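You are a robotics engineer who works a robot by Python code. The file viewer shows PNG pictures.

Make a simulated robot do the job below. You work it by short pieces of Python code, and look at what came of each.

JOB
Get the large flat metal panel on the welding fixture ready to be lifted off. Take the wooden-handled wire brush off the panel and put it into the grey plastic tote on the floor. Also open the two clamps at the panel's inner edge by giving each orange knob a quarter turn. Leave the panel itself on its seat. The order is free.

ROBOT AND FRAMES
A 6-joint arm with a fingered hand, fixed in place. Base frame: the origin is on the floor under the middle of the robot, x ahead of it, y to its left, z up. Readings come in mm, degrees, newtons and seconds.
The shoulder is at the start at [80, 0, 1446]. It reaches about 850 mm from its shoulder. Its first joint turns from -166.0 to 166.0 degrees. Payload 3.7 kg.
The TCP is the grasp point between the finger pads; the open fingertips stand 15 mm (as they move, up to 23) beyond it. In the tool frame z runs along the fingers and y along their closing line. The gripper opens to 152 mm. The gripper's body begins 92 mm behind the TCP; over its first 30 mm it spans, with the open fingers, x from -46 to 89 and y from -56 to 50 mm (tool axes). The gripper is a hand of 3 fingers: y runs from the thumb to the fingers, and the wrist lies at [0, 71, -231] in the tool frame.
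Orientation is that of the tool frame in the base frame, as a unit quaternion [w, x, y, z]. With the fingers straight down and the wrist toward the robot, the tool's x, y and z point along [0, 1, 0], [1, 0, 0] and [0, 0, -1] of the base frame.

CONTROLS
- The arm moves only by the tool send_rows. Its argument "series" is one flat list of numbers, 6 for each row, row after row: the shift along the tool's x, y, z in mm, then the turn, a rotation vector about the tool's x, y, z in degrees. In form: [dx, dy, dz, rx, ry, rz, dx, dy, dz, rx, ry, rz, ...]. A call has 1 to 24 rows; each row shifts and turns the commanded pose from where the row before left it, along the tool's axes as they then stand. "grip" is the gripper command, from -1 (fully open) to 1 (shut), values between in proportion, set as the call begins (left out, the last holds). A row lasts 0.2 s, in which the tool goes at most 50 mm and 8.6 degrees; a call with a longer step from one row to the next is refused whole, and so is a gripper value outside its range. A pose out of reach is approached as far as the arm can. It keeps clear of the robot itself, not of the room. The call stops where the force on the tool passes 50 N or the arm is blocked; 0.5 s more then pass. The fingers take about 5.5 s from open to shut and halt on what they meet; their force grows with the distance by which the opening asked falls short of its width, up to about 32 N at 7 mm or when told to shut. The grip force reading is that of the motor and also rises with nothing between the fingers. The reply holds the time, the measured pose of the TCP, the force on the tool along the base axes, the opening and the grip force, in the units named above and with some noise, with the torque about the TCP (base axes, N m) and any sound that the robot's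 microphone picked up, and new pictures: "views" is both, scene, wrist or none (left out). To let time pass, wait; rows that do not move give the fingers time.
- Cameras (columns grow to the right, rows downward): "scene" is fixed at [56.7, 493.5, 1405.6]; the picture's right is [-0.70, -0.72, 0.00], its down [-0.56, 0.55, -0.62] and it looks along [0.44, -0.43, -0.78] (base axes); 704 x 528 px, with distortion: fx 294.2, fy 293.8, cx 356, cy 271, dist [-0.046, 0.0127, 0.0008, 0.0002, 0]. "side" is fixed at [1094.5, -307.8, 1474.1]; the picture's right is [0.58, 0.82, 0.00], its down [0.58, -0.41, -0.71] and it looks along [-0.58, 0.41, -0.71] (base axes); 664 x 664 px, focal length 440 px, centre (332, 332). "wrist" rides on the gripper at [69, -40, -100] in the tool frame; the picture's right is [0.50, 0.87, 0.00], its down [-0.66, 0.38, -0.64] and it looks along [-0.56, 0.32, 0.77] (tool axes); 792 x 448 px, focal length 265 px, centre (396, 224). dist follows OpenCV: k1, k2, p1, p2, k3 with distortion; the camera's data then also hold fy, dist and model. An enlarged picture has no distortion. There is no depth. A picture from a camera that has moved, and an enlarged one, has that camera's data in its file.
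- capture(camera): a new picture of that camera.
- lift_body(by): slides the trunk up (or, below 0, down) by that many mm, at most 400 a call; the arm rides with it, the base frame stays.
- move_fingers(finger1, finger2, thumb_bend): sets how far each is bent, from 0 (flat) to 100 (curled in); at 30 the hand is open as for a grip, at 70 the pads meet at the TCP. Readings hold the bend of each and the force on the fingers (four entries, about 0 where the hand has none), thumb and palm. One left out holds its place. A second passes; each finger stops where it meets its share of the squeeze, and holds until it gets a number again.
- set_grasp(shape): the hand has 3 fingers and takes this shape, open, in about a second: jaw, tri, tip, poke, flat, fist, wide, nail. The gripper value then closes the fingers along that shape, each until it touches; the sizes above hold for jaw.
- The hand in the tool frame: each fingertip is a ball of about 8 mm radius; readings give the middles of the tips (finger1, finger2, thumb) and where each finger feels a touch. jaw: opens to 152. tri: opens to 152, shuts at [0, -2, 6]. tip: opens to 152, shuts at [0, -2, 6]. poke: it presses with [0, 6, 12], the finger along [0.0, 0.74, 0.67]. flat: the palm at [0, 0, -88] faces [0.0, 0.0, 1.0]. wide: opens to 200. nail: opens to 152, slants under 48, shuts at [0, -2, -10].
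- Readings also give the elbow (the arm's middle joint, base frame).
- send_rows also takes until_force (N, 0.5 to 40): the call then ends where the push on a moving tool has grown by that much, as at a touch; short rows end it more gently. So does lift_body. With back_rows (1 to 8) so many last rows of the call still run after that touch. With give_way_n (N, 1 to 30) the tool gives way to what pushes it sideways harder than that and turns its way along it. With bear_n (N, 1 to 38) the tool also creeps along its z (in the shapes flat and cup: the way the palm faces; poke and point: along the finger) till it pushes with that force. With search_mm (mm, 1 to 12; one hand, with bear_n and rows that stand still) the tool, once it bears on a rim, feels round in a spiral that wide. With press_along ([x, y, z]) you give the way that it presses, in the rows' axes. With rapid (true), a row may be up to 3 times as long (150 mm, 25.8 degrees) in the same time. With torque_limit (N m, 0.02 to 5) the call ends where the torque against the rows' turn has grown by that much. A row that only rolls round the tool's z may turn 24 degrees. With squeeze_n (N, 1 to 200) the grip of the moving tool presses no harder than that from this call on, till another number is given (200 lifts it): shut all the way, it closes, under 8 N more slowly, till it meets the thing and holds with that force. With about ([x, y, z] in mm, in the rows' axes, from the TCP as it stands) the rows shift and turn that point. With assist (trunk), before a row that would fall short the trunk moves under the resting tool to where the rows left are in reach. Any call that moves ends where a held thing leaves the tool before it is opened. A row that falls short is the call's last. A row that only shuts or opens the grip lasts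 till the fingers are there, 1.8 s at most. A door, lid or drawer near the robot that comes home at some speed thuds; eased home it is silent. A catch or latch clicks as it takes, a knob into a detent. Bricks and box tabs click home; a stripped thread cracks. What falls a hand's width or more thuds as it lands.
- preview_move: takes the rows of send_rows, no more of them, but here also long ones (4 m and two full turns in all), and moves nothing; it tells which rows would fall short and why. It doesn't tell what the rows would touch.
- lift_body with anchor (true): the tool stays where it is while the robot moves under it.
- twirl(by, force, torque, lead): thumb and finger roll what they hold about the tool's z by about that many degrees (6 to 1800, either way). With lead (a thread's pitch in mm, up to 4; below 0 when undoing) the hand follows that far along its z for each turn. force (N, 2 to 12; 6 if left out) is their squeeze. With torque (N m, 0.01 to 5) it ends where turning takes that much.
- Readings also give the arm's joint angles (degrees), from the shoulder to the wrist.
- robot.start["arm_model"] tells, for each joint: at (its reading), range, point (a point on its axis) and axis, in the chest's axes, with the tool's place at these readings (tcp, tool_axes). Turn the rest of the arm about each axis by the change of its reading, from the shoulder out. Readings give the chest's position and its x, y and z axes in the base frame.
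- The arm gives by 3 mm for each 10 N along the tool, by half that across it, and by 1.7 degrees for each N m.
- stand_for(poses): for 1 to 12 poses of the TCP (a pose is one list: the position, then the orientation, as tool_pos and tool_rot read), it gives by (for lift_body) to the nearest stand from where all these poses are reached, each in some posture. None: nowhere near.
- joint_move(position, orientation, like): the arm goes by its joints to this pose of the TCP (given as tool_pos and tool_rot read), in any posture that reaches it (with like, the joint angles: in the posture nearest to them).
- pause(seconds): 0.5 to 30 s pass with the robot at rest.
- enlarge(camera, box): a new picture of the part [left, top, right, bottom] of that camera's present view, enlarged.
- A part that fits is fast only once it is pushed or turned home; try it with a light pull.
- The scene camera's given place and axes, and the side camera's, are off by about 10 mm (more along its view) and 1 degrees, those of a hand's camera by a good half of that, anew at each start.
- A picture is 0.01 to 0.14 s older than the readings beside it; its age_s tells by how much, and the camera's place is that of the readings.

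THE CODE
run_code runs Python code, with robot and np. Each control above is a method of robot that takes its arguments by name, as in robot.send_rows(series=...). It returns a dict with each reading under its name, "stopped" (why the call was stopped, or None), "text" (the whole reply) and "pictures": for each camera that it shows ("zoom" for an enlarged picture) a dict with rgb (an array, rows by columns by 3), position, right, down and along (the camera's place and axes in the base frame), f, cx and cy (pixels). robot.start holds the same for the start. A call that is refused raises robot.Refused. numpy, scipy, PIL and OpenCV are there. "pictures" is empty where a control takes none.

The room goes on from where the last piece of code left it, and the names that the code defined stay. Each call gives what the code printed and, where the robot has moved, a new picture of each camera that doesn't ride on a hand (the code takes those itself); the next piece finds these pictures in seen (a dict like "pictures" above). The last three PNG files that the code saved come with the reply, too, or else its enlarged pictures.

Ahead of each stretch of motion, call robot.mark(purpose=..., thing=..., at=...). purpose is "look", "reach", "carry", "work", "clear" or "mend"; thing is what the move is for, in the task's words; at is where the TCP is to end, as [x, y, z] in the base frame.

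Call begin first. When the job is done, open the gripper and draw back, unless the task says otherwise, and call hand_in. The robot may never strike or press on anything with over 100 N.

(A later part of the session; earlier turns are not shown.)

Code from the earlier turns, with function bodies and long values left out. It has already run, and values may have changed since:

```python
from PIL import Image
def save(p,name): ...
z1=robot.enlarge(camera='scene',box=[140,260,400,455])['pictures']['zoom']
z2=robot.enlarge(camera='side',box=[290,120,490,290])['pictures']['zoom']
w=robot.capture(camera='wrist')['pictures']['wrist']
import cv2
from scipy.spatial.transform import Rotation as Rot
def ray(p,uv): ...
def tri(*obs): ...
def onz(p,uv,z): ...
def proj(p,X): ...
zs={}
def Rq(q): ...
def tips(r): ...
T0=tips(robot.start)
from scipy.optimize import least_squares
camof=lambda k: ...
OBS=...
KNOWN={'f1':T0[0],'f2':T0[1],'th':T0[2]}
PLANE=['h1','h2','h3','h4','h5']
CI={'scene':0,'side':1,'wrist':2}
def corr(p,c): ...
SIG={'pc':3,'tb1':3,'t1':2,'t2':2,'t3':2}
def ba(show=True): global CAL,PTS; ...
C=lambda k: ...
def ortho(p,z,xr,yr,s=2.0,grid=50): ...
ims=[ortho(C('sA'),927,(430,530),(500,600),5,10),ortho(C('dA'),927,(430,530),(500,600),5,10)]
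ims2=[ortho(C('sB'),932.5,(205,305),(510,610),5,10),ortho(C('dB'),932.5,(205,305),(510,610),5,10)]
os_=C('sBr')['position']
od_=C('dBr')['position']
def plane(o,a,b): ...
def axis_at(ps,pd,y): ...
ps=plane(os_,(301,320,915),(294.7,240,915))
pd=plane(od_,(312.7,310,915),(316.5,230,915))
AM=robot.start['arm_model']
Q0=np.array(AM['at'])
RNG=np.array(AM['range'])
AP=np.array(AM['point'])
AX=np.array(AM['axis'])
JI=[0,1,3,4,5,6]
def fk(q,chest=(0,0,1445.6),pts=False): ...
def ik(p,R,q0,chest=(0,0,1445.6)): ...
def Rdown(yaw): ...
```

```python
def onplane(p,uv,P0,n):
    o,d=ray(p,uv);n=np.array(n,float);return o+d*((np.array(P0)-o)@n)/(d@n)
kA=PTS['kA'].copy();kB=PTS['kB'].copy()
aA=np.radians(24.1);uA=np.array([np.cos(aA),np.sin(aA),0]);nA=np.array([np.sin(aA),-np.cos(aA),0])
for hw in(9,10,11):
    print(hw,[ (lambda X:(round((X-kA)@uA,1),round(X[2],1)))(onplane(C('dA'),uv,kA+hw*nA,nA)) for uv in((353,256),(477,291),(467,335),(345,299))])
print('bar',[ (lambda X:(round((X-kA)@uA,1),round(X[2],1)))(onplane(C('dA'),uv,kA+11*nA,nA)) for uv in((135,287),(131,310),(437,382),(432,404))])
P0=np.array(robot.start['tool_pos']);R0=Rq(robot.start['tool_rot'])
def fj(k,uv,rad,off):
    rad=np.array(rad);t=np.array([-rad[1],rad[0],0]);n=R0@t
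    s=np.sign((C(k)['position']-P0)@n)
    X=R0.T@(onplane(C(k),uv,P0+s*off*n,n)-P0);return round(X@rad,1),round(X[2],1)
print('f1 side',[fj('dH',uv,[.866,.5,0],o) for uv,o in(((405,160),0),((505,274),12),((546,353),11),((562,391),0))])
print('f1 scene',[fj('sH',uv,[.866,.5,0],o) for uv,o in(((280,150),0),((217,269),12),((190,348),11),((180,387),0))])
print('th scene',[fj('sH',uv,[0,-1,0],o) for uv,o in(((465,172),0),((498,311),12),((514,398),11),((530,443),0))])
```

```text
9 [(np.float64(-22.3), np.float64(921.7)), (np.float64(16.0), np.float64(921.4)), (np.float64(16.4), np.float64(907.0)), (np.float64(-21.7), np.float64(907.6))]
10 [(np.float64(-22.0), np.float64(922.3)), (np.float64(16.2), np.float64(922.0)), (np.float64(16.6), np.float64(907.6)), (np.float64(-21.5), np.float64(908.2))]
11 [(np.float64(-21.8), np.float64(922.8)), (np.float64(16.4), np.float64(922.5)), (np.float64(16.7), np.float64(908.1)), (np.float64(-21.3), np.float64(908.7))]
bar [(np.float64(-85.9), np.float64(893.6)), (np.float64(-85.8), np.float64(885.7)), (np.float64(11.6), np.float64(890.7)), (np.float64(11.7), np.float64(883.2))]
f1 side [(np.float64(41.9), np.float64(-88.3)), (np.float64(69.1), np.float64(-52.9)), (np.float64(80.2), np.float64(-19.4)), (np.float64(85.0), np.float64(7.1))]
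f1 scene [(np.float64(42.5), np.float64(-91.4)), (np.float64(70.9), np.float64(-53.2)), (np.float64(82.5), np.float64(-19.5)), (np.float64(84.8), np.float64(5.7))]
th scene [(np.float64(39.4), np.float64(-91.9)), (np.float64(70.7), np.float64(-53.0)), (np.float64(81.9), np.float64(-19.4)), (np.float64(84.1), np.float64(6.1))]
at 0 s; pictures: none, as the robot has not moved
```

```python
SH=np.array([79.9,0,0.1]);TA=np.array(AM['tool_axes']).T
WT=TA.T@(AP[5]-np.array(AM['tcp']));print(WT)
def Rz(a): return Rot.from_euler('z',a,degrees=True).as_matrix()
def Rtilt(dirdeg,t): # wrist leans toward dirdeg by t
    a=np.radians(dirdeg);return Rot.from_rotvec(np.radians(t)*np.array([-np.sin(a),np.cos(a),0])).as_matrix()
def sweep(piv,Rg,ch,turn=(0,92),n=9,off=np.zeros(3)):
    qs=[];az=np.degrees(np.arctan2(piv[1],piv[0]-80));q=None
    for a in np.linspace(*turn,n):
        R=Rz(a)@Rg;p=piv+R@off
        if q is None:
            c=[ik(p,R,[-az,65,0,40,0,-70,s],(0,0,ch)) for s in(-100,100)];q,e=min(c,key=lambda t:t[1])
        else: q,e=ik(p,R,q,(0,0,ch))
        qs.append(np.r_[q,e])
    return np.array(qs)
pA=np.array([kA[0],kA[1],915.]);pB=np.array([kB[0],kB[1],921.])
off=np.array([0,7,-10.])
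for ch in(1250,1200,1150):
  for g in(114,174,234,294,354,54):
    best=None
    for t in range(0,50,1):
        c=[]
        for d in range(140,240,5):
            Rg=Rtilt(d,t)@Rdown(g)
            m=max(np.linalg.norm(pA+Rz(a)@Rg@(off+WT)-SH-[0,0,ch]) for a in(0,23,46,69,92))
            c.append((m,d))
        if min(c)[0]<601: best=(t,min(c)[1]);break
    if best:
        qs=sweep(pA,Rtilt(best[1],best[0])@Rdown(g),ch,off=off)
        print(ch,g,best,'err',qs[:,-1].max().round(1),qs[0,:7].round(0),qs[-1,:7].round(0))
```

```text
[   0.    70.7 -230.6]
1250 114 (40, 215) err 0.0 [-65.  62.   0.  33. -48. -92. -37.] [ -42.   61.    0.   36.   25.  -54. -156.]
1250 174 (21, 200) err 187.8 [-65.  64.   0.  31. -55. -70. -97.] [ -56.   46.    0.   73.    7.  -61. -172.]
1250 234 (30, 160) err 129.4 [ -65.   62.    0.   34.  -37.  -53. -169.] [ -48.   73.    0.    2. -125.   55. -127.]
1250 294 (47, 165) err 0.0 [-65.  63.   0.  32. -12. -62. 120.] [-43.  64.   0.  31.  35. -96.   7.]
1200 114 (34, 220) err 0.0 [-63.  69.   0.  33. -43. -98. -46.] [ -44.   68.    0.   34.   17.  -63. -152.]
1200 174 (16, 205) err 184.5 [ -63.   69.    0.   33.  -48.  -75. -106.] [ -54.   52.    0.   75.   13.  -74. -172.]
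1200 234 (25, 155) err 195.7 [ -63.   82.    0.    2.  -36.  -46. -163.] [ -50.   78.    0.    2. -132.   55. -117.]
1200 294 (44, 165) err 0.0 [-64.  65.   0.  40.  -8. -73. 118.] [ -43.   68.    0.   33.   34. -104.   13.]
1200 54 (49, 205) err 0.0 [ -63.   66.    0.   39.  -23. -105.   11.] [-43.  69.   0.  31.   7. -79. -95.]
1150 114 (33, 220) err 0.0 [ -63.   73.    0.   34.  -44. -102.  -51.] [ -44.   71.    0.   38.   15.  -70. -150.]
1150 174 (14, 205) err 179.1 [ -63.   75.    0.   31.  -46.  -79. -111.] [ -51.   56.    0.   79.   18.  -83. -172.]
1150 234 (23, 150) err 220.4 [ -63.   88.    0.    2.  -30.  -51. -169.] [ -52.   82.    0.    2. -137.   55. -110.]
1150 294 (42, 165) err 0.0 [-63.  69.   0.  43.  -6. -80. 117.] [ -44.   74.    0.   31.   34. -108.   16.]
1150 54 (45, 205) err 0.0 [ -62.   75.    0.   32.  -21. -110.    9.] [-45.  75.   0.  31.   2. -86. -94.]
at 0 s; pictures: none, as the robot has not moved
```

```python
zs['sO']=robot.enlarge(camera='scene',box=[80,175,300,340])['pictures']['zoom']
zs['dO']=robot.enlarge(camera='side',box=[400,170,580,350])['pictures']['zoom']
zs['sL']=robot.enlarge(camera='scene',box=[400,300,704,528])['pictures']['zoom']
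for k,n in(('sO','a'),('dO','b')):
    Image.fromarray(cv2.resize(zs[k]['rgb'],None,fx=2,fy=2,interpolation=cv2.INTER_CUBIC)).save(n+'.png')
save(zs['sL'],'c.png')
```

```text
at 0 s; pictures: a.png, b.png, c.png
```

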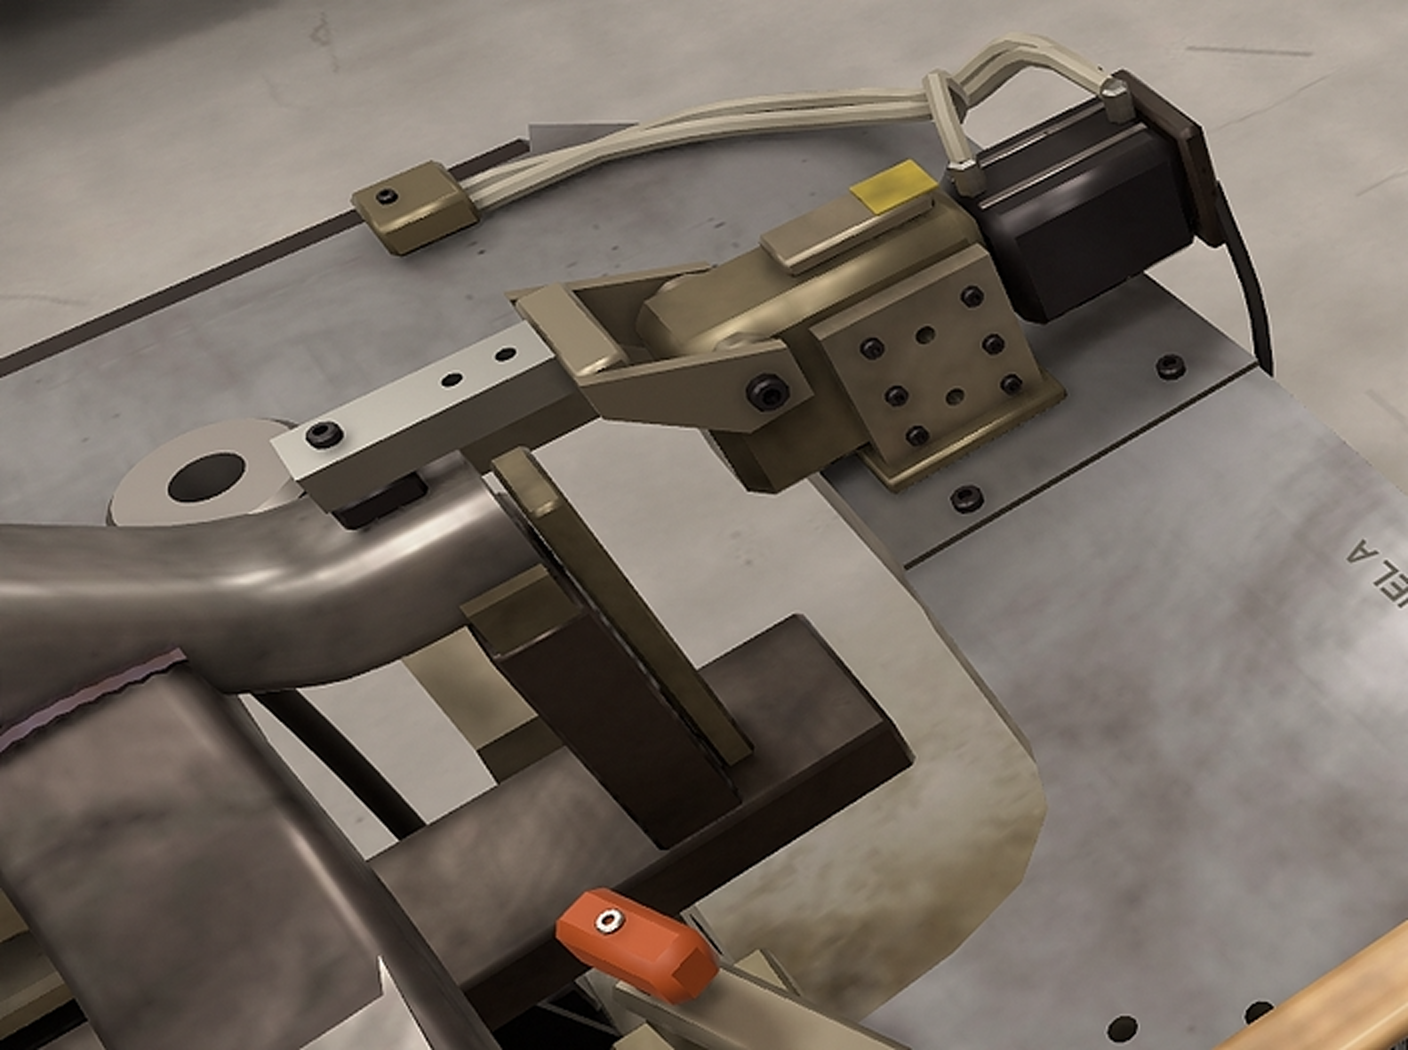

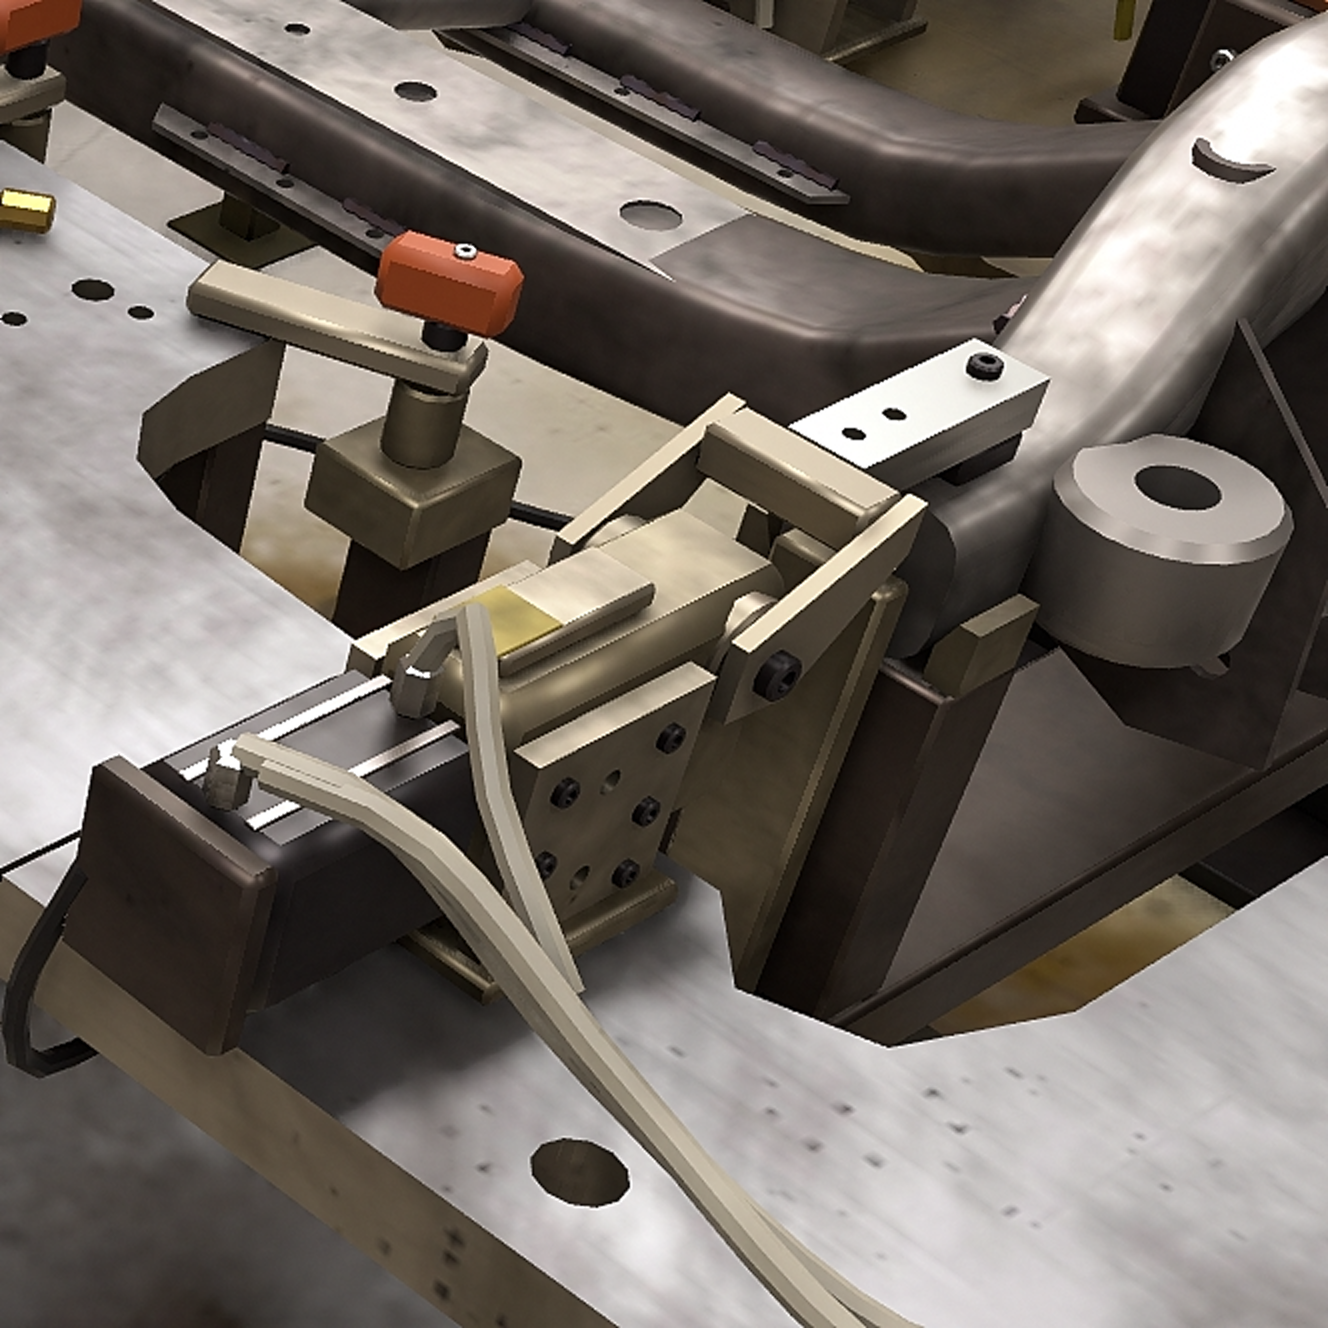

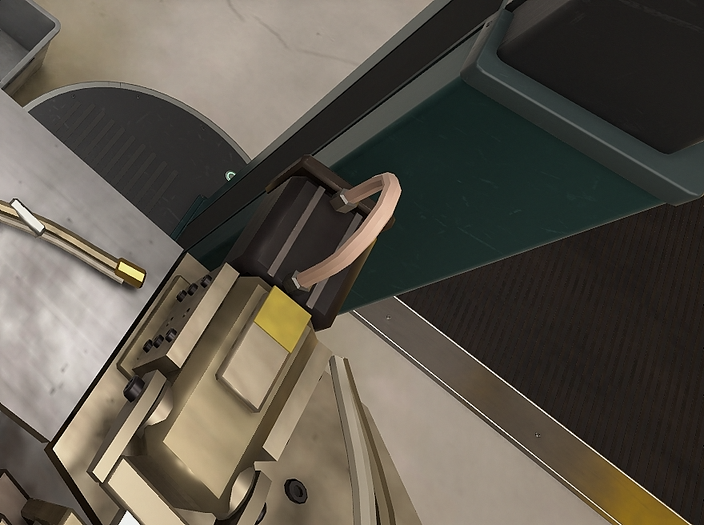

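```python
h=lambda u,v:((u-.5)/2,(v-.5)/2)
OBS['ws']=[('sO',h(323,431)),('dO',h(986,361))]
OBS['wh1']=[('sO',h(451,379)),('dO',h(894,413))]
OBS['wh2']=[('sO',h(505,354)),('dO',h(853,433))]
OBS['bush']=[('sO',h(206,477)),('dO',h(1177,487))]
OBS['xm1']=[('z1',(34,355)),('dO',h(650,214))]
OBS['xm1']=[('z1',(34,355)),('dO',h(415,91))]
OBS['xm2']=[('z1',(74,433)),('dO',h(297,28))]
ba()
kA=PTS['kA'].copy();kB=PTS['kB'].copy()
pA=np.array([kA[0],kA[1],kA[2]-14.5])
for ch in(1150,1120,1090):
  for g in(114,120,126,132):
    found=False
    for t in range(20,40,1):
        for d in range(180,270,5):
            Rg=Rtilt(d,t)@Rdown(g)
            m=max(np.linalg.norm(pA+Rz(a)@Rg@(off+WT)-SH-[0,0,ch]) for a in(0,23,46,69,92))
            if m<602:
                qs=sweep(pA,Rg,ch,off=off,n=5)
                if qs[:,-1].max()<0.1:
                    print(ch,g,t,d,round(m,1),qs[0,:7].round(0),qs[-1,:7].round(0));found=True
        if found:break
```

```text
[[ 6.69  0.02 -6.48  0.48  0.21  0.53]
 [ 4.26 -0.24  8.46 -0.1   1.09 -0.14]
 [-1.14  0.96 -0.13 -0.13 -0.16 -0.16]]
f1 [576.6  14.3 916.1] [('sH', [-0.0, 0.3]), ('dH', [-0.3, -0.2])]
f2 [ 576.  -132.6  916.8] [('sH', [0.3, -0.6]), ('dH', [0.3, 0.1])]
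th [449.8 -58.9 916.5] [('sH', [-0.1, 0.1])]
bh [299.9 224.7 909.5] [('sBr', [0.1, -0.0]), ('dBr', [0.2, 0.0])]
kA [483.5 548.4 929.9] [('sA', [-0.1, -0.0]), ('dA', [-0.3, 0.1])]
kB [254.7 564.8 935.5] [('sB', [-0.0, -0.0]), ('dB', [-0.1, 0.0])]
h1 [373.7 491.5 881.9] [('sA', [-0.0, -0.0]), ('dB', [-0.1, -0.0])]
h2 [394.9 494.8 881.9] [('sA', [-0.0, -0.0]), ('dB', [-0.0, -0.1])]
h3 [372.9 454.7 881.9] [('sBr', [-0.0, -0.0]), ('dB', [-0.1, 0.0])]
h5 [346.  420.8 881.9] [('sBr', [-0.1, -0.0]), ('dB', [-0.3, -0.1])]
h4 [219.2 492.7 882. ] [('z1', [-0.0, 0.0]), ('dB', [-0.1, 0.4])]
t1 [ 714.7 -267.   179.2] [('sT', [-0.7, 0.1]), ('dT', [-0.5, -0.1]), ('wT', [0.5, -0.3])]
t2 [ 337.5 -266.4  178.8] [('sT', [-0.3, 0.3]), ('dT', [0.5, -0.0]), ('wT', [-1.9, 2.0])]
t3 [715.9  10.2 181.3] [('dT', [-0.3, 0.1]), ('wT', [0.9, -0.4])]
tb1 [ 704.4 -260.    13.2] [('sT', [-1.5, 0.0]), ('wT', [-5.0, 0.9])]
pc [163.7 465.7 882.8] [('z1', [0.2, -0.0]), ('dBr', [1.5, -0.1])]
ws [677.8 532.2 988. ] [('sO', [-0.1, -0.1]), ('dO', [-0.3, 0.2])]
wh1 [677.6 492.8 984.9] [('sO', [0.1, 0.0]), ('dO', [0.2, -0.1])]
wh2 [677.5 474.9 984.6] [('sO', [0.1, 0.0]), ('dO', [0.2, -0.1])]
bush [726.9 571.4 958.2] [('sO', [0.1, 0.0]), ('dO', [0.1, -0.1])]
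xm1 [385.  633.9 922.4] [('z1', [0.1, 0.0]), ('dO', [0.6, -0.2])]
xm2 [324.7 634.1 922.4] [('z1', [-0.0, -0.0]), ('dO', [-0.1, 0.0])]
sd {'kA': array([4.1, 5. , 3.4]), 'kB': array([4.5, 5.5, 3.7]), 'bh': array([2.7, 3.1, 2.1])}
1150 114 32 220 600.7 [ -63.   75.    0.   30.  -43. -102.  -50.] [ -45.   72.    0.   38.   14.  -70. -150.]
1150 120 29 225 601.8 [ -62.   76.    0.   30.  -42. -100.  -57.] [ -45.   76.    0.   29.   16.  -66. -158.]
1150 126 28 225 600.3 [-62.  74.   0.  33. -44. -98. -64.] [ -45.   75.    0.   31.   19.  -66. -165.]
1150 132 26 225 599.4 [-62.  74.   0.  32. -45. -96. -69.] [ -45.   75.    0.   32.   21.  -66. -171.]
1120 114 32 220 600.5 [ -63.   78.    0.   31.  -44. -104.  -52.] [ -45.   74.    0.   38.   14.  -73. -149.]
1120 120 29 225 601.8 [ -62.   79.    0.   30.  -42. -102.  -59.] [ -45.   79.    0.   29.   15.  -69. -157.]
1120 126 28 225 600.2 [ -62.   77.    0.   33.  -44. -101.  -66.] [ -45.   78.    0.   31.   18.  -69. -164.]
1120 132 26 225 599.4 [-62.  77.   0.  32. -45. -98. -71.] [ -45.   77.    0.   32.   21.  -69. -170.]
1090 114 32 220 601.8 [ -63.   81.    0.   29.  -44. -105.  -54.] [ -45.   78.    0.   37.   14.  -75. -149.]
1090 120 31 220 599.6 [ -63.   80.    0.   32.  -46. -104.  -60.] [ -44.   77.    0.   39.   16.  -74. -155.]
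1090 126 28 225 601.6 [ -62.   81.    0.   31.  -45. -102.  -67.] [ -45.   82.    0.   29.   18.  -71. -163.]
1090 132 26 225 600.8 [-62.  81.   0.  30. -46. -99. -73.] [ -45.   81.    0.   30.   20.  -71. -169.]
at 0 s; pictures: none, as the robot has not moved
```

```python
from scipy.spatial.transform import Slerp
CMD=[np.array([534.0,-59.2,922.6]),Rdown(0)]
def rows_of(poses,start=None):
    p,R=start or CMD;out=[]
    for p2,R2 in poses:
        out.append(np.r_[R.T@(p2-p),np.degrees(Rot.from_matrix(R.T@R2).as_rotvec())]);p,R=p2,R2
    return np.array(out)
def ease(n,k=3):
    v=np.minimum(1,np.minimum(np.arange(1,n+1),np.arange(n,0,-1))/k);return np.cumsum(v)/v.sum()
def bez(ctrl,s):
    c=[np.array(x,float) for x in ctrl]
    while len(c)>1:c=[a*(1-s)+b*s for a,b in zip(c,c[1:])]
    return c[0]
def path(p1,R1,n,via=(),start=None,k=3,rs=lambda s:s):
    p0,R0=start or CMD;sl=Slerp([0,1],Rot.from_matrix([R0,R1]))
    return [(bez([p0,*via,p1],s),sl(float(np.clip(rs(s),0,1))).as_matrix()) for s in ease(n,k)]
def chk(poses,q,ch):
    for p,R in poses:
        q,e=ik(p,R,q,(0,0,ch));print(p.round(0),q.round(0),round(e,1))
    return q
def show(r):
    for k in('stopped','t','tool_pos','tool_rot','wrist_force','moment','width','gripper_force','bend','finger forces','fingertips','joint angles','chest position'):
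        print(k,r.get(k))
def go(poses,**kw):
    global CMD,last
    last=robot.send_rows(series=[float(x) for x in rows_of(poses).ravel()],**kw)
    print(last['text'])
    if last['stopped'] is None: CMD=[poses[-1][0].copy(),poses[-1][1].copy()]
    else: CMD=[np.array(last['tool_pos']),Rq(last['tool_rot'])]
    print('off',np.array(last['tool_pos'])-poses[-1][0],np.degrees(Rot.from_matrix(Rq(last['tool_rot'])@poses[-1][1].T).as_rotvec()))
    return last
RgA=Rtilt(216,31)@Rdown(120)
gA=pA-4*uA+RgA@np.array([0,11,-9.])
print(sweep(pA,RgA,1160,off=RgA.T@(gA-pA),n=7).round(0))
preA=gA-115*RgA[:,2]+np.array([-3,-10,0])
P=path(preA,RgA,19,via=[(470,220,1010)])
q=chk(P,Q0,1445.6)
for ch in(1400,1300,1200,1160):q=chk(P[-1:],q,ch)
rw=rows_of(P);print(np.linalg.norm(rw[:,:3],axis=1).max(),np.linalg.norm(rw[:,3:],axis=1).max())
print(robot.preview_move(series=rw.ravel().tolist())['text'])
```

```text
[[ -65.   75.    0.   26.  -47.  -99.  -53.    0.]
 [ -62.   64.    0.   53.  -44.  -97.  -75.    0.]
 [ -59.   59.    0.   64.  -36.  -92.  -92.    0.]
 [ -55.   56.    0.   69.  -25.  -86. -107.    0.]
 [ -51.   57.    0.   69.  -12.  -81. -122.    0.]
 [ -47.   59.    0.   63.    2.  -76. -138.    0.]
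 [ -44.   65.    0.   49.   16.  -71. -155.    0.]]
[531. -48. 926.] [   5.   50.    0.   25.   -5. -115.   -8.] 6.5
[527. -26. 933.] [   2.   50.    0.   26.   -7. -115.   -9.] 18.3
[519.   7. 942.] [  -3.   50.    0.   27.   -9. -115.  -11.] 34.1
[512.  40. 951.] [  -8.   49.    0.   28.  -11. -115.  -12.] 47.6
[505.  73. 960.] [ -14.   48.    0.   31.  -13. -115.  -14.] 58.5
[498. 106. 968.] [ -19.   47.    0.   34.  -15. -115.  -15.] 66.6
[491. 139. 975.] [ -24.   44.    0.   40.  -18. -115.  -17.] 71.6
[484. 172. 982.] [ -29.   39.    0.   51.  -21. -115.  -21.] 72.8
[477. 206. 988.] [ -34.   33.    0.   62.  -25. -115.  -25.] 69.6
[470. 239. 994.] [ -39.   32.    0.   67.  -28. -115.  -28.] 63.0
[463. 273. 999.] [ -43.   32.    0.   69.  -31. -115.  -31.] 53.8
[ 457.  306. 1004.] [ -48.   33.    0.   70.  -34. -115.  -34.] 41.9
[ 450.  340. 1009.] [ -52.   34.    0.   70.  -37. -115.  -37.] 27.6
[ 444.  373. 1012.] [ -56.   36.    0.   69.  -39. -115.  -40.] 10.7
[ 438.  407. 1016.] [ -60.   38.    0.   67.  -41. -113.  -43.] 0.0
[ 432.  441. 1018.] [ -63.   41.    0.   61.  -43. -108.  -44.] 0.0
[ 426.  475. 1021.] [ -65.   44.    0.   54.  -45. -102.  -45.] 0.0
[ 422.  497. 1022.] [-67.  47.   0.  48. -46. -97. -45.] 0.0
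[ 420.  509. 1022.] [-67.  48.   0.  45. -46. -95. -45.] 0.0
[ 420.  509. 1022.] [ -67.   48.    0.   55.  -47. -102.  -52.] 0.0
[ 420.  509. 1022.] [ -67.   54.    0.   66.  -51. -112.  -65.] 0.0
[ 420.  509. 1022.] [ -67.   64.    0.   63.  -55. -115.  -73.] 21.2
[ 420.  509. 1022.] [ -67.   71.    0.   57.  -55. -115.  -74.] 30.5
35.07540382760029 7.199526519949471
would fall short: row 1, 2, 3, 4, 5, 6, 7, 12, 13, 14, 15, 16, 17, 18, 19 (row 1: joint 5 at its end (1 is at the shoulder); short by 10.0 mm and 2.0 degrees; another posture of the arm reaches the last pose; with assist the robot looks for a place from which the rows are in reach)
fingertips at the last pose, as now bent (base frame): [[346.0, 516.0, 982.0], [455.0, 577.0, 1057.0], [465.0, 438.0, 1013.0]]
at 0 s; pictures: scene, side
```

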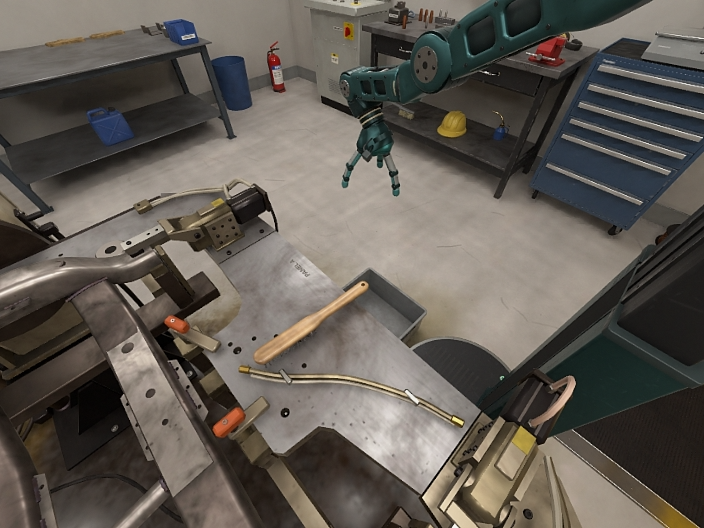

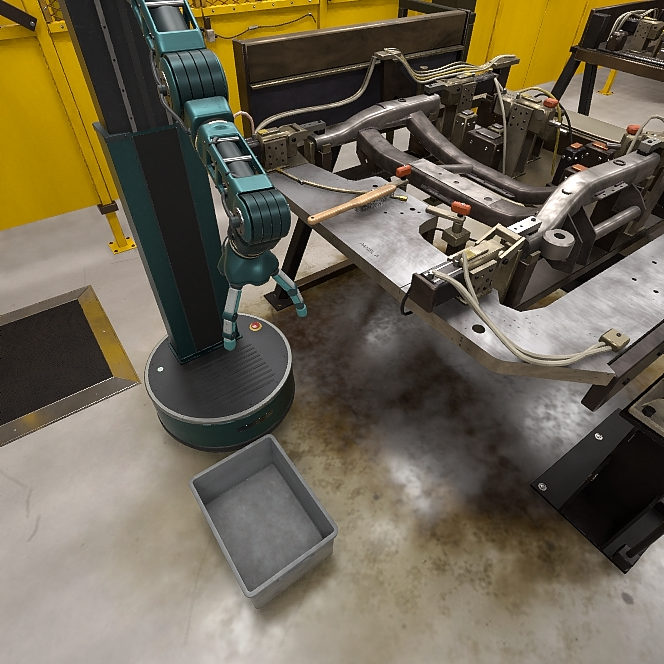

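```python
for g,t,d in((120,32,214),(122,32,212),(124,31,212),(120,33,210)):
  RgA=Rtilt(d,t)@Rdown(g)
  gA=pA-4*uA+RgA@np.array([0,11,-9.])
  for ch in(1200,1180,1160):
    s=sweep(pA,RgA,ch,off=RgA.T@(gA-pA),n=7)
    preA=gA-60*RgA[:,2]+[0,0,12]
    print(g,t,d,ch,s[0].round(0),s[-1].round(0),[np.r_[ik(preA,RgA,s[0,:7],(0,0,c))].round(0) for c in(ch,1446)])
```

```text
120 32 214 1200 [-65.  75.   0.  16. -48. -92. -45.   0.] [ -44.   61.    0.   50.   18.  -66. -157.    0.] [array([ -67.,   66.,    0.,   51.,  -52., -110.,  -64.,    0.]), array([-66.,  59.,   0.,  13., -48., -78., -29.,  21.])]
120 32 214 1180 [-65.  74.   0.  24. -48. -96. -49.   0.] [ -44.   62.    0.   51.   17.  -68. -156.    0.] [array([ -67.,   68.,    0.,   51.,  -52., -111.,  -65.,    0.]), array([-66.,  59.,   0.,  13., -48., -78., -29.,  21.])]
120 32 214 1160 [-65.  75.   0.  27. -48. -99. -52.   0.] [ -44.   64.    0.   52.   17.  -71. -155.    0.] [array([ -67.,   70.,    0.,   51.,  -53., -112.,  -67.,    0.]), array([-66.,  59.,   0.,  13., -48., -78., -29.,  21.])]
122 32 212 1200 [-66.  76.   0.  13. -49. -91. -45.   1.] [ -44.   82.    0.    2.   27.  -42. -172.   25.] [array([ -67.,   66.,    0.,   50.,  -53., -109.,  -65.,    0.]), array([-67.,  59.,   0.,  13., -50., -78., -30.,  23.])]
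122 32 212 1180 [-66.  75.   0.  21. -50. -95. -50.   0.] [ -44.   61.    0.   54.   18.  -68. -158.    0.] [array([ -67.,   68.,    0.,   50.,  -54., -110.,  -67.,    0.]), array([-67.,  59.,   0.,  13., -50., -78., -30.,  23.])]
122 32 212 1160 [-66.  75.   0.  25. -50. -98. -53.   0.] [ -44.   62.    0.   55.   18.  -70. -157.    0.] [array([ -67.,   70.,    0.,   50.,  -55., -111.,  -68.,    0.]), array([-67.,  59.,   0.,  13., -50., -78., -30.,  23.])]
124 31 212 1200 [-66.  76.   0.  13. -50. -90. -47.   1.] [ -44.   82.    0.    2.   25.  -42. -172.   26.] [array([ -67.,   67.,    0.,   49.,  -54., -108.,  -67.,    0.]), array([-67.,  59.,   0.,  13., -51., -78., -33.,  23.])]
124 31 212 1180 [-66.  76.   0.  18. -50. -94. -51.   0.] [ -44.   61.    0.   54.   19.  -68. -160.    0.] [array([ -67.,   69.,    0.,   49.,  -54., -110.,  -69.,    0.]), array([-67.,  59.,   0.,  13., -51., -78., -33.,  23.])]
124 31 212 1160 [-66.  76.   0.  23. -50. -97. -54.   0.] [ -44.   62.    0.   55.   18.  -70. -159.    0.] [array([ -67.,   71.,    0.,   49.,  -55., -111.,  -70.,    0.]), array([-67.,  59.,   0.,  13., -51., -78., -33.,  23.])]
120 33 210 1200 [-66.  76.   0.  13. -50. -92. -42.   3.] [ -44.   81.    0.    2.   27.  -42. -171.   29.] [array([ -68.,   67.,    0.,   49.,  -54., -110.,  -62.,    0.]), array([-67.,  59.,   0.,  13., -50., -80., -28.,  25.])]
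120 33 210 1180 [-66.  78.   0.  13. -50. -93. -44.   1.] [ -44.   83.    0.    2.   26.  -44. -169.   30.] [array([ -68.,   69.,    0.,   49.,  -55., -111.,  -64.,    0.]), array([-67.,  59.,   0.,  13., -50., -80., -28.,  25.])]
120 33 210 1160 [-66.  77.   0.  20. -50. -97. -48.   0.] [ -44.   61.    0.   57.   17.  -71. -154.    0.] [array([ -68.,   71.,    0.,   49.,  -55., -112.,  -66.,    0.]), array([-67.,  59.,   0.,  13., -50., -80., -28.,  25.])]
at 0 s; pictures: none, as the robot has not moved
```

```python
RgA=Rtilt(214,33)@Rdown(122)
gA=pA-4*uA+RgA@np.array([0,11,-9.])
preA=gA-72*RgA[:,2]+[0,0,12]
P=[]
for s in ease(20):
    p=bez([CMD[0],(520,230,1010),preA],s)
    t=40*(1-(1-s)**2.6);d=185+(216-185)*min(1,1.4*s)
    P.append((p,Rtilt(d,t)@Rdown(122*s)))
q=chk(P,Q0,1445.6)
for ch in(1400,1300,1200,1175):q=chk(P[-1:],q,ch)
rw=rows_of(P);print(np.linalg.norm(rw[:,:3],axis=1).max(),np.linalg.norm(rw[:,3:],axis=1).max())
print(robot.preview_move(series=rw.ravel().tolist())['text'])
def handpts(r): return np.array([[.866*r,.5*r,12],[-.866*r,.5*r,12],[0,-r,12],[69,-40,-100]])
for i,(p,R) in enumerate(P):
    H=p+handpts(max(40,84-14*0.2*(i-1)))@R.T;print(i,H.round(0).tolist())
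```

```text
[533. -48. 926.] [   5.   49.    0.   27.   -5. -115.   -8.] 8.0
[532. -27. 932.] [   3.   47.    0.   32.   -6. -115.  -10.] 21.9
[530.   5. 941.] [  -2.   41.    0.   43.   -7. -115.  -13.] 37.7
[527.  38. 949.] [  -6.   33.    0.   59.   -9. -115.  -17.] 45.1
[524.  70. 956.] [ -10.   26.    0.   73.  -11. -115.  -19.] 43.7
[521. 102. 963.] [ -15.   22.    0.   81.  -13. -115.  -22.] 37.7
[517. 135. 970.] [ -20.   20.    0.   86.  -15. -115.  -24.] 29.8
[513. 168. 975.] [ -25.   20.    0.   90.  -18. -115.  -25.] 21.1
[508. 200. 980.] [ -30.   20.    0.   91.  -20. -115.  -27.] 11.8
[503. 233. 985.] [ -35.   21.    0.   92.  -23. -115.  -29.] 2.1
[497. 266. 988.] [ -39.   22.    0.   91.  -26. -113.  -31.] 0.0
[491. 299. 991.] [ -44.   23.    0.   89.  -28. -110.  -33.] 0.0
[485. 332. 994.] [ -48.   24.    0.   86.  -31. -107.  -34.] 0.0
[478. 365. 996.] [ -51.   26.    0.   82.  -33. -104.  -35.] 0.0
[471. 398. 997.] [ -55.   29.    0.   76.  -37. -100.  -36.] 0.0
[463. 431. 998.] [-59.  33.   0.  68. -41. -97. -36.] 0.0
[455. 465. 998.] [-63.  37.   0.  59. -45. -93. -36.] 0.0
[446. 498. 997.] [-66.  43.   0.  47. -48. -88. -34.] 0.0
[440. 520. 996.] [-68.  49.   0.  34. -51. -83. -31.] 0.0
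[437. 531. 996.] [-68.  54.   0.  23. -53. -79. -26.] 0.0
[437. 531. 996.] [-68.  48.   0.  44. -52. -89. -39.] 0.0
[437. 531. 996.] [ -68.   51.    0.   61.  -53. -101.  -55.] 0.0
[437. 531. 996.] [ -68.   58.    0.   68.  -56. -109.  -67.] 0.0
[437. 531. 996.] [ -68.   61.    0.   68.  -57. -111.  -69.] 0.0
34.45715393972496 8.426096518890656
would fall short: row 1, 2, 3, 4, 5, 6, 12, 13, 14, 15, 16, 17, 18, 19, 20 (row 1: joint 5 at its end (1 is at the shoulder); short by 10.0 mm and 3.0 degrees; another posture of the arm reaches the last pose; with assist the robot looks for a place from which the rows are in reach)
fingertips at the last pose, as now bent (base frame): [[370.0, 540.0, 946.0], [466.0, 597.0, 1040.0], [486.0, 463.0, 987.0]]
0 [[574.0, 28.0, 915.0], [580.0, -122.0, 915.0], [447.0, -52.0, 911.0], [487.0, 19.0, 1025.0]]
1 [[566.0, 50.0, 924.0], [583.0, -94.0, 924.0], [450.0, -37.0, 912.0], [475.0, 36.0, 1028.0]]
2 [[555.0, 83.0, 936.0], [587.0, -53.0, 937.0], [455.0, -13.0, 914.0], [458.0, 60.0, 1031.0]]
3 [[543.0, 115.0, 945.0], [589.0, -12.0, 950.0], [460.0, 12.0, 917.0], [442.0, 83.0, 1033.0]]
4 [[531.0, 146.0, 953.0], [589.0, 29.0, 962.0], [465.0, 38.0, 921.0], [428.0, 106.0, 1033.0]]
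5 [[519.0, 176.0, 959.0], [587.0, 71.0, 973.0], [470.0, 65.0, 925.0], [417.0, 127.0, 1033.0]]
6 [[508.0, 205.0, 963.0], [583.0, 112.0, 983.0], [475.0, 93.0, 930.0], [406.0, 149.0, 1032.0]]
7 [[497.0, 234.0, 967.0], [577.0, 153.0, 991.0], [480.0, 123.0, 935.0], [398.0, 170.0, 1031.0]]
8 [[487.0, 262.0, 970.0], [570.0, 193.0, 999.0], [483.0, 154.0, 941.0], [390.0, 191.0, 1030.0]]
9 [[478.0, 289.0, 972.0], [562.0, 233.0, 1005.0], [486.0, 186.0, 947.0], [385.0, 212.0, 1028.0]]
10 [[469.0, 317.0, 973.0], [553.0, 272.0, 1010.0], [488.0, 219.0, 952.0], [380.0, 234.0, 1027.0]]
11 [[460.0, 344.0, 974.0], [543.0, 311.0, 1014.0], [489.0, 253.0, 957.0], [376.0, 255.0, 1026.0]]
12 [[452.0, 371.0, 975.0], [532.0, 349.0, 1016.0], [489.0, 288.0, 962.0], [373.0, 278.0, 1025.0]]
13 [[445.0, 398.0, 975.0], [520.0, 387.0, 1017.0], [488.0, 323.0, 967.0], [371.0, 301.0, 1025.0]]
14 [[438.0, 426.0, 973.0], [507.0, 423.0, 1018.0], [485.0, 358.0, 972.0], [369.0, 326.0, 1024.0]]
15 [[432.0, 453.0, 972.0], [494.0, 460.0, 1017.0], [482.0, 394.0, 977.0], [367.0, 351.0, 1024.0]]
16 [[425.0, 481.0, 970.0], [481.0, 495.0, 1015.0], [477.0, 431.0, 980.0], [365.0, 378.0, 1024.0]]
17 [[418.0, 510.0, 968.0], [468.0, 530.0, 1012.0], [471.0, 467.0, 983.0], [363.0, 405.0, 1025.0]]
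18 [[413.0, 529.0, 966.0], [460.0, 554.0, 1010.0], [467.0, 491.0, 984.0], [362.0, 424.0, 1026.0]]
19 [[410.0, 539.0, 965.0], [456.0, 566.0, 1009.0], [465.0, 502.0, 985.0], [362.0, 433.0, 1026.0]]
at 0 s; pictures: scene, side
```

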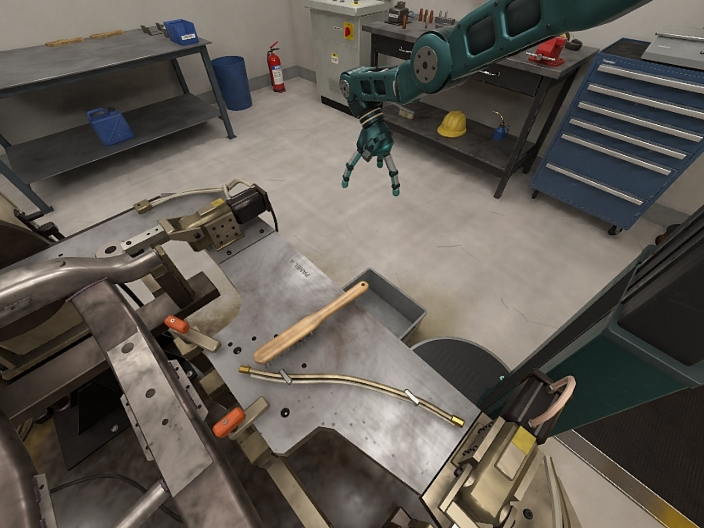

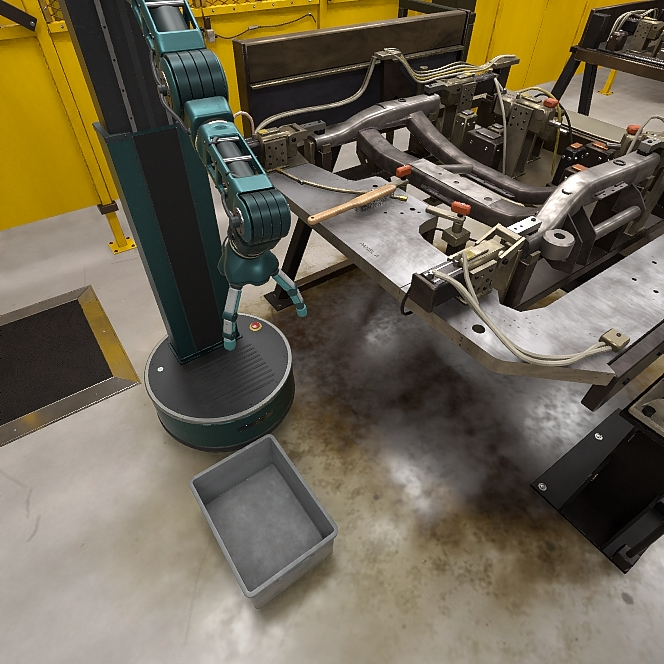

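```python
AXn=np.array([a/np.linalg.norm(a) if np.linalg.norm(a)>0 else a for a in AX])
def fkv(Q,ch):
    n=len(Q);R=np.tile(np.eye(3),(n,1,1));t=np.zeros((n,3));J=[]
    for j,i in enumerate(JI):
        J.append(R@AP[i]+t+[0,0,ch])
        Ri=Rot.from_rotvec(np.radians(Q[:,j]-Q0[i])[:,None]*AXn[i]).as_matrix()
        t=t+np.einsum('nij,nj->ni',R,AP[i]-Ri@AP[i]);R=R@Ri
    return R@np.array(AM['tcp'])+t+[0,0,ch],R@TA,np.stack(J,1)
BOX={'panel':((-150,250,840),(1100,545,882)),'pneu':((635,205,880),(730,560,1020)),'pneu2':((-130,205,880),(-25,560,1020)),
     'xm':((0,600,860),(700,680,924)),'brush':((285,212,880),(328,482,932)),'kA':((455,530,880),(507,566,931)),'kB':((243,537,880),(266,588,937))}
def bdist(X,b):
    lo,hi=np.array(b[0]),np.array(b[1]);d=np.maximum(lo-X,X-hi)
    return np.linalg.norm(np.maximum(d,0),axis=-1)+np.minimum(d.max(-1),0)
DIRS=np.array([[.866,.5,0],[-.866,.5,0],[0,-1,0]])
def spheres(p,R,J,r):
    r=np.broadcast_to(r,(len(p),))
    L=np.concatenate([r[:,None,None]*DIRS+[0,0,10],(22+.72*r)[:,None,None]*DIRS+[0,0,-14],np.tile([[69,-40,-100],[0,0,-125]],(len(p),1,1))],1)
    X=p[:,None]+np.einsum('nij,nkj->nki',R,L)
    X=np.concatenate([X,J[:,2:3],(J[:,2:3]+J[:,4:5])/2,J[:,3:4],J[:,4:5]],1)
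    return X,np.array([10,10,10,13,13,13,20,55,65,60,55,50])
def plan(q0,q1,ch,n,r=40,clear=30,boxes=None,k=3,extra=None):
    boxes=boxes or list(BOX);a=np.array(q0)[JI];b=np.array(q1)[JI];s=ease(n,k);ds=np.diff(np.r_[0,s])
    X0=a+(b-a)*s[:-1,None]
    lo=np.array([-160,-60,26,-160,-113,-168.]);hi=np.array([160,120,140,160,50,168.])
    LO=np.tile(lo,(n-1,1));LO[0]=np.minimum(lo,(a+lo)/2+0.3);HI=np.tile(hi,(n-1,1))
    def f(x):
        Q=np.vstack([a,x.reshape(-1,6),b]);p,R,J=fkv(Q,ch)
        v=np.c_[np.diff(p,axis=0),200*Rot.from_matrix(R[1:]@R[:-1].transpose(0,2,1)).as_rotvec(),1.5*np.diff(Q,axis=0)]/ds[:,None]/n
        X,rad=spheres(p[1:],R[1:],J[1:],r)
        pen=[np.maximum(0,clear-(bdist(X,BOX[k])-rad))[:-1].ravel()*2 for k in boxes]
        if extra: pen.append(extra(p,R).ravel())
        return np.r_[(v*np.sqrt(ds*n)[:,None]).ravel(),2*np.diff(v,axis=0).ravel(),np.concatenate(pen)]
    so=least_squares(f,np.clip(X0,LO+.01,HI-.01).ravel(),bounds=(LO.ravel(),HI.ravel()),max_nfev=40)
    Q=np.vstack([so.x.reshape(-1,6),b]);p,R,J=fkv(Q,ch);X,rad=spheres(p,R,J,r)
    for i in range(n):
        c=min((float((bdist(X[i],BOX[k])-rad).min()),k) for k in boxes)
        print(p[i].round(0),Q[i].round(0),round(c[0]),c[1])
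    return list(zip(p,R))
def prev(P):
    rw=rows_of(P);print('max step',np.linalg.norm(rw[:,:3],axis=1).max().round(1),np.linalg.norm(rw[:,3:],axis=1).max().round(2))
    print(robot.preview_move(series=rw.ravel().tolist())['text'])
preA=gA-85*RgA[:,2]+[0,-4,8];RpA=Rtilt(216,40)@Rdown(122)
q1,e=ik(preA,RpA,[-68,49,0,34,-51,-83,-31]);print(q1,e)
rr=np.maximum(40,84-14*0.2*np.maximum(0,np.arange(20)-1))
P=plan(Q0,q1,1445.6,20,r=rr,clear=40)
q=q1
for ch in(1400,1300,1200,1175):q=chk(P[-1:],q,ch)
prev(P)
```

```text
[-68.68  47.18   0.    37.93 -52.22 -84.76 -33.44] 4.755258944188338e-13
[538. -50. 918.] [   5.   49.   26.   -5. -114.   -8.] 178 pneu
[543. -29. 913.] [   2.   49.   27.   -6. -112.   -9.] 157 pneu
[546.   2. 912.] [  -2.   48.   27.   -8. -112.  -11.] 130 pneu
[546.  33. 914.] [  -7.   49.   27.  -10. -112.  -12.] 107 pneu
[545.  65. 918.] [ -11.   49.   27.  -11. -112.  -14.] 92 pneu
[542.  96. 924.] [ -15.   50.   26.  -13. -112.  -16.] 76 panel
[538. 129. 931.] [ -20.   51.   26.  -15. -113.  -17.] 53 panel
[533. 161. 937.] [ -24.   51.   26.  -17. -113.  -19.] 38 panel
[526. 195. 943.] [ -29.   52.   26.  -19. -113.  -20.] 35 pneu
[519. 229. 948.] [ -34.   52.   28.  -21. -113.  -22.] 39 pneu
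[511. 264. 953.] [ -39.   51.   29.  -24. -111.  -23.] 43 panel
[504. 298. 958.] [ -43.   51.   31.  -27. -110.  -24.] 46 panel
[495. 332. 963.] [ -48.   51.   32.  -31. -108.  -26.] 50 panel
[486. 365. 968.] [ -52.   50.   34.  -34. -105.  -27.] 54 panel
[476. 398. 974.] [ -56.   49.   35.  -38. -102.  -28.] 58 panel
[466. 431. 980.] [-60.  49.  36. -41. -99. -30.] 63 panel
[455. 462. 987.] [-63.  48.  37. -45. -95. -31.] 59 kA
[444. 493. 995.] [-66.  48.  37. -49. -90. -32.] 51 kA
[ 436.  513. 1000.] [-68.  47.  38. -51. -87. -33.] 54 kA
[ 432.  523. 1002.] [-69.  47.  38. -52. -85. -33.] 57 kA
[ 432.  523. 1002.] [-69.  45.   0.  51. -52. -92. -43.] 0.0
[ 432.  523. 1002.] [ -69.   49.    0.   66.  -54. -103.  -57.] 0.0
[ 432.  523. 1002.] [ -69.   57.    0.   72.  -57. -111.  -69.] 0.0
[ 432.  523. 1002.] [ -69.   60.    0.   72.  -58. -112.  -72.] 0.0
max step 35.6 8.49
every row is in reach
fingertips at the last pose, as now bent (base frame): [[364.0, 532.0, 953.0], [460.0, 589.0, 1047.0], [481.0, 455.0, 994.0]]
at 0 s; pictures: scene, side
```

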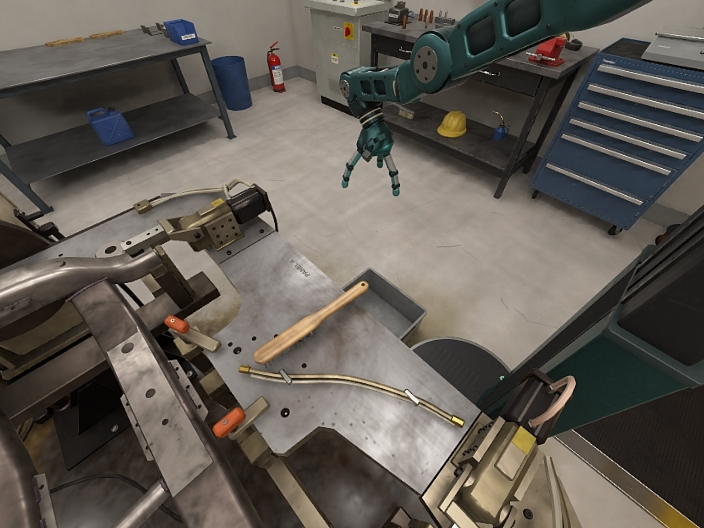

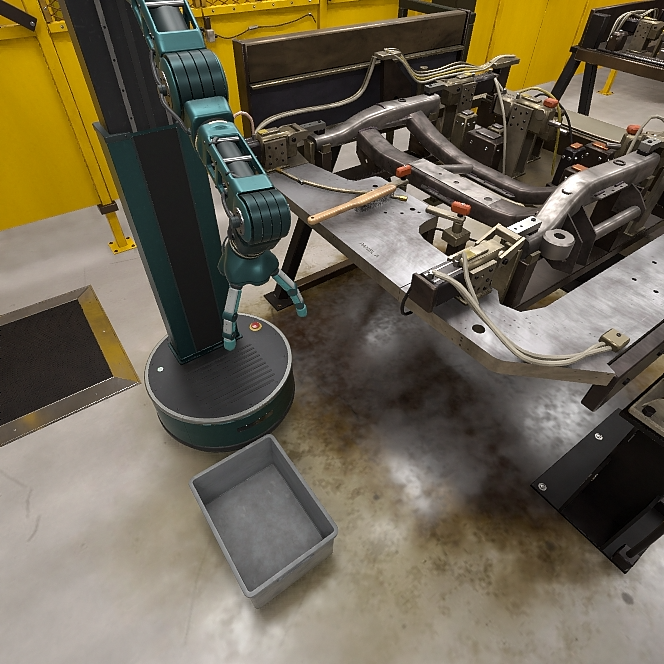

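```python
robot.mark(purpose='reach',thing='far orange knob',at=gA.round(0).tolist())
r=go(P,grip=0.16,views='both')
rA0=r
save(r['pictures']['wrist'],'a.png');zs['wA0']=r['pictures']['wrist']
```

```text
t: 4.5
tool_pos: [429.6, 523.5, 1004.3]
tool_rot: [0.319, -0.259, 0.904, 0.116]
wrist_force: [-0.4, -0.3, 0.3]
moment: [0.03, 0.01, -0.02]
width: 64.6
gripper_force: 0.1
shape: jaw
bend: [53.0, 53.0, 53.0]
finger forces: [0.0, 0.0, 0.0, 0.0, 0.0, 0.0]
fingertips: [[35.3, 20.0, 6.1], [-34.5, 19.4, 6.3], [-0.2, -39.9, 6.1]]
joint angles: [-68.8, 46.9, 0.0, 39.0, -52.1, -85.4, -34.1]
elbow: [179.2, 256.2, 1239.3]
joints allow a turn about the tool's z of: [220.0, -110.0]
trunk travel left (down, up): [-806.0, 34.0]
chest position: [0.9, -0.1, 1445.1]
chest axes: [[1.0, 0.0, -0.0001], [0.0, 1.0, -0.0002], [0.0001, 0.0002, 1.0]]
off [-1.96  0.06  1.84] [-0.18  0.25 -0.03]
at 5 s; pictures: scene, side, a.png
```

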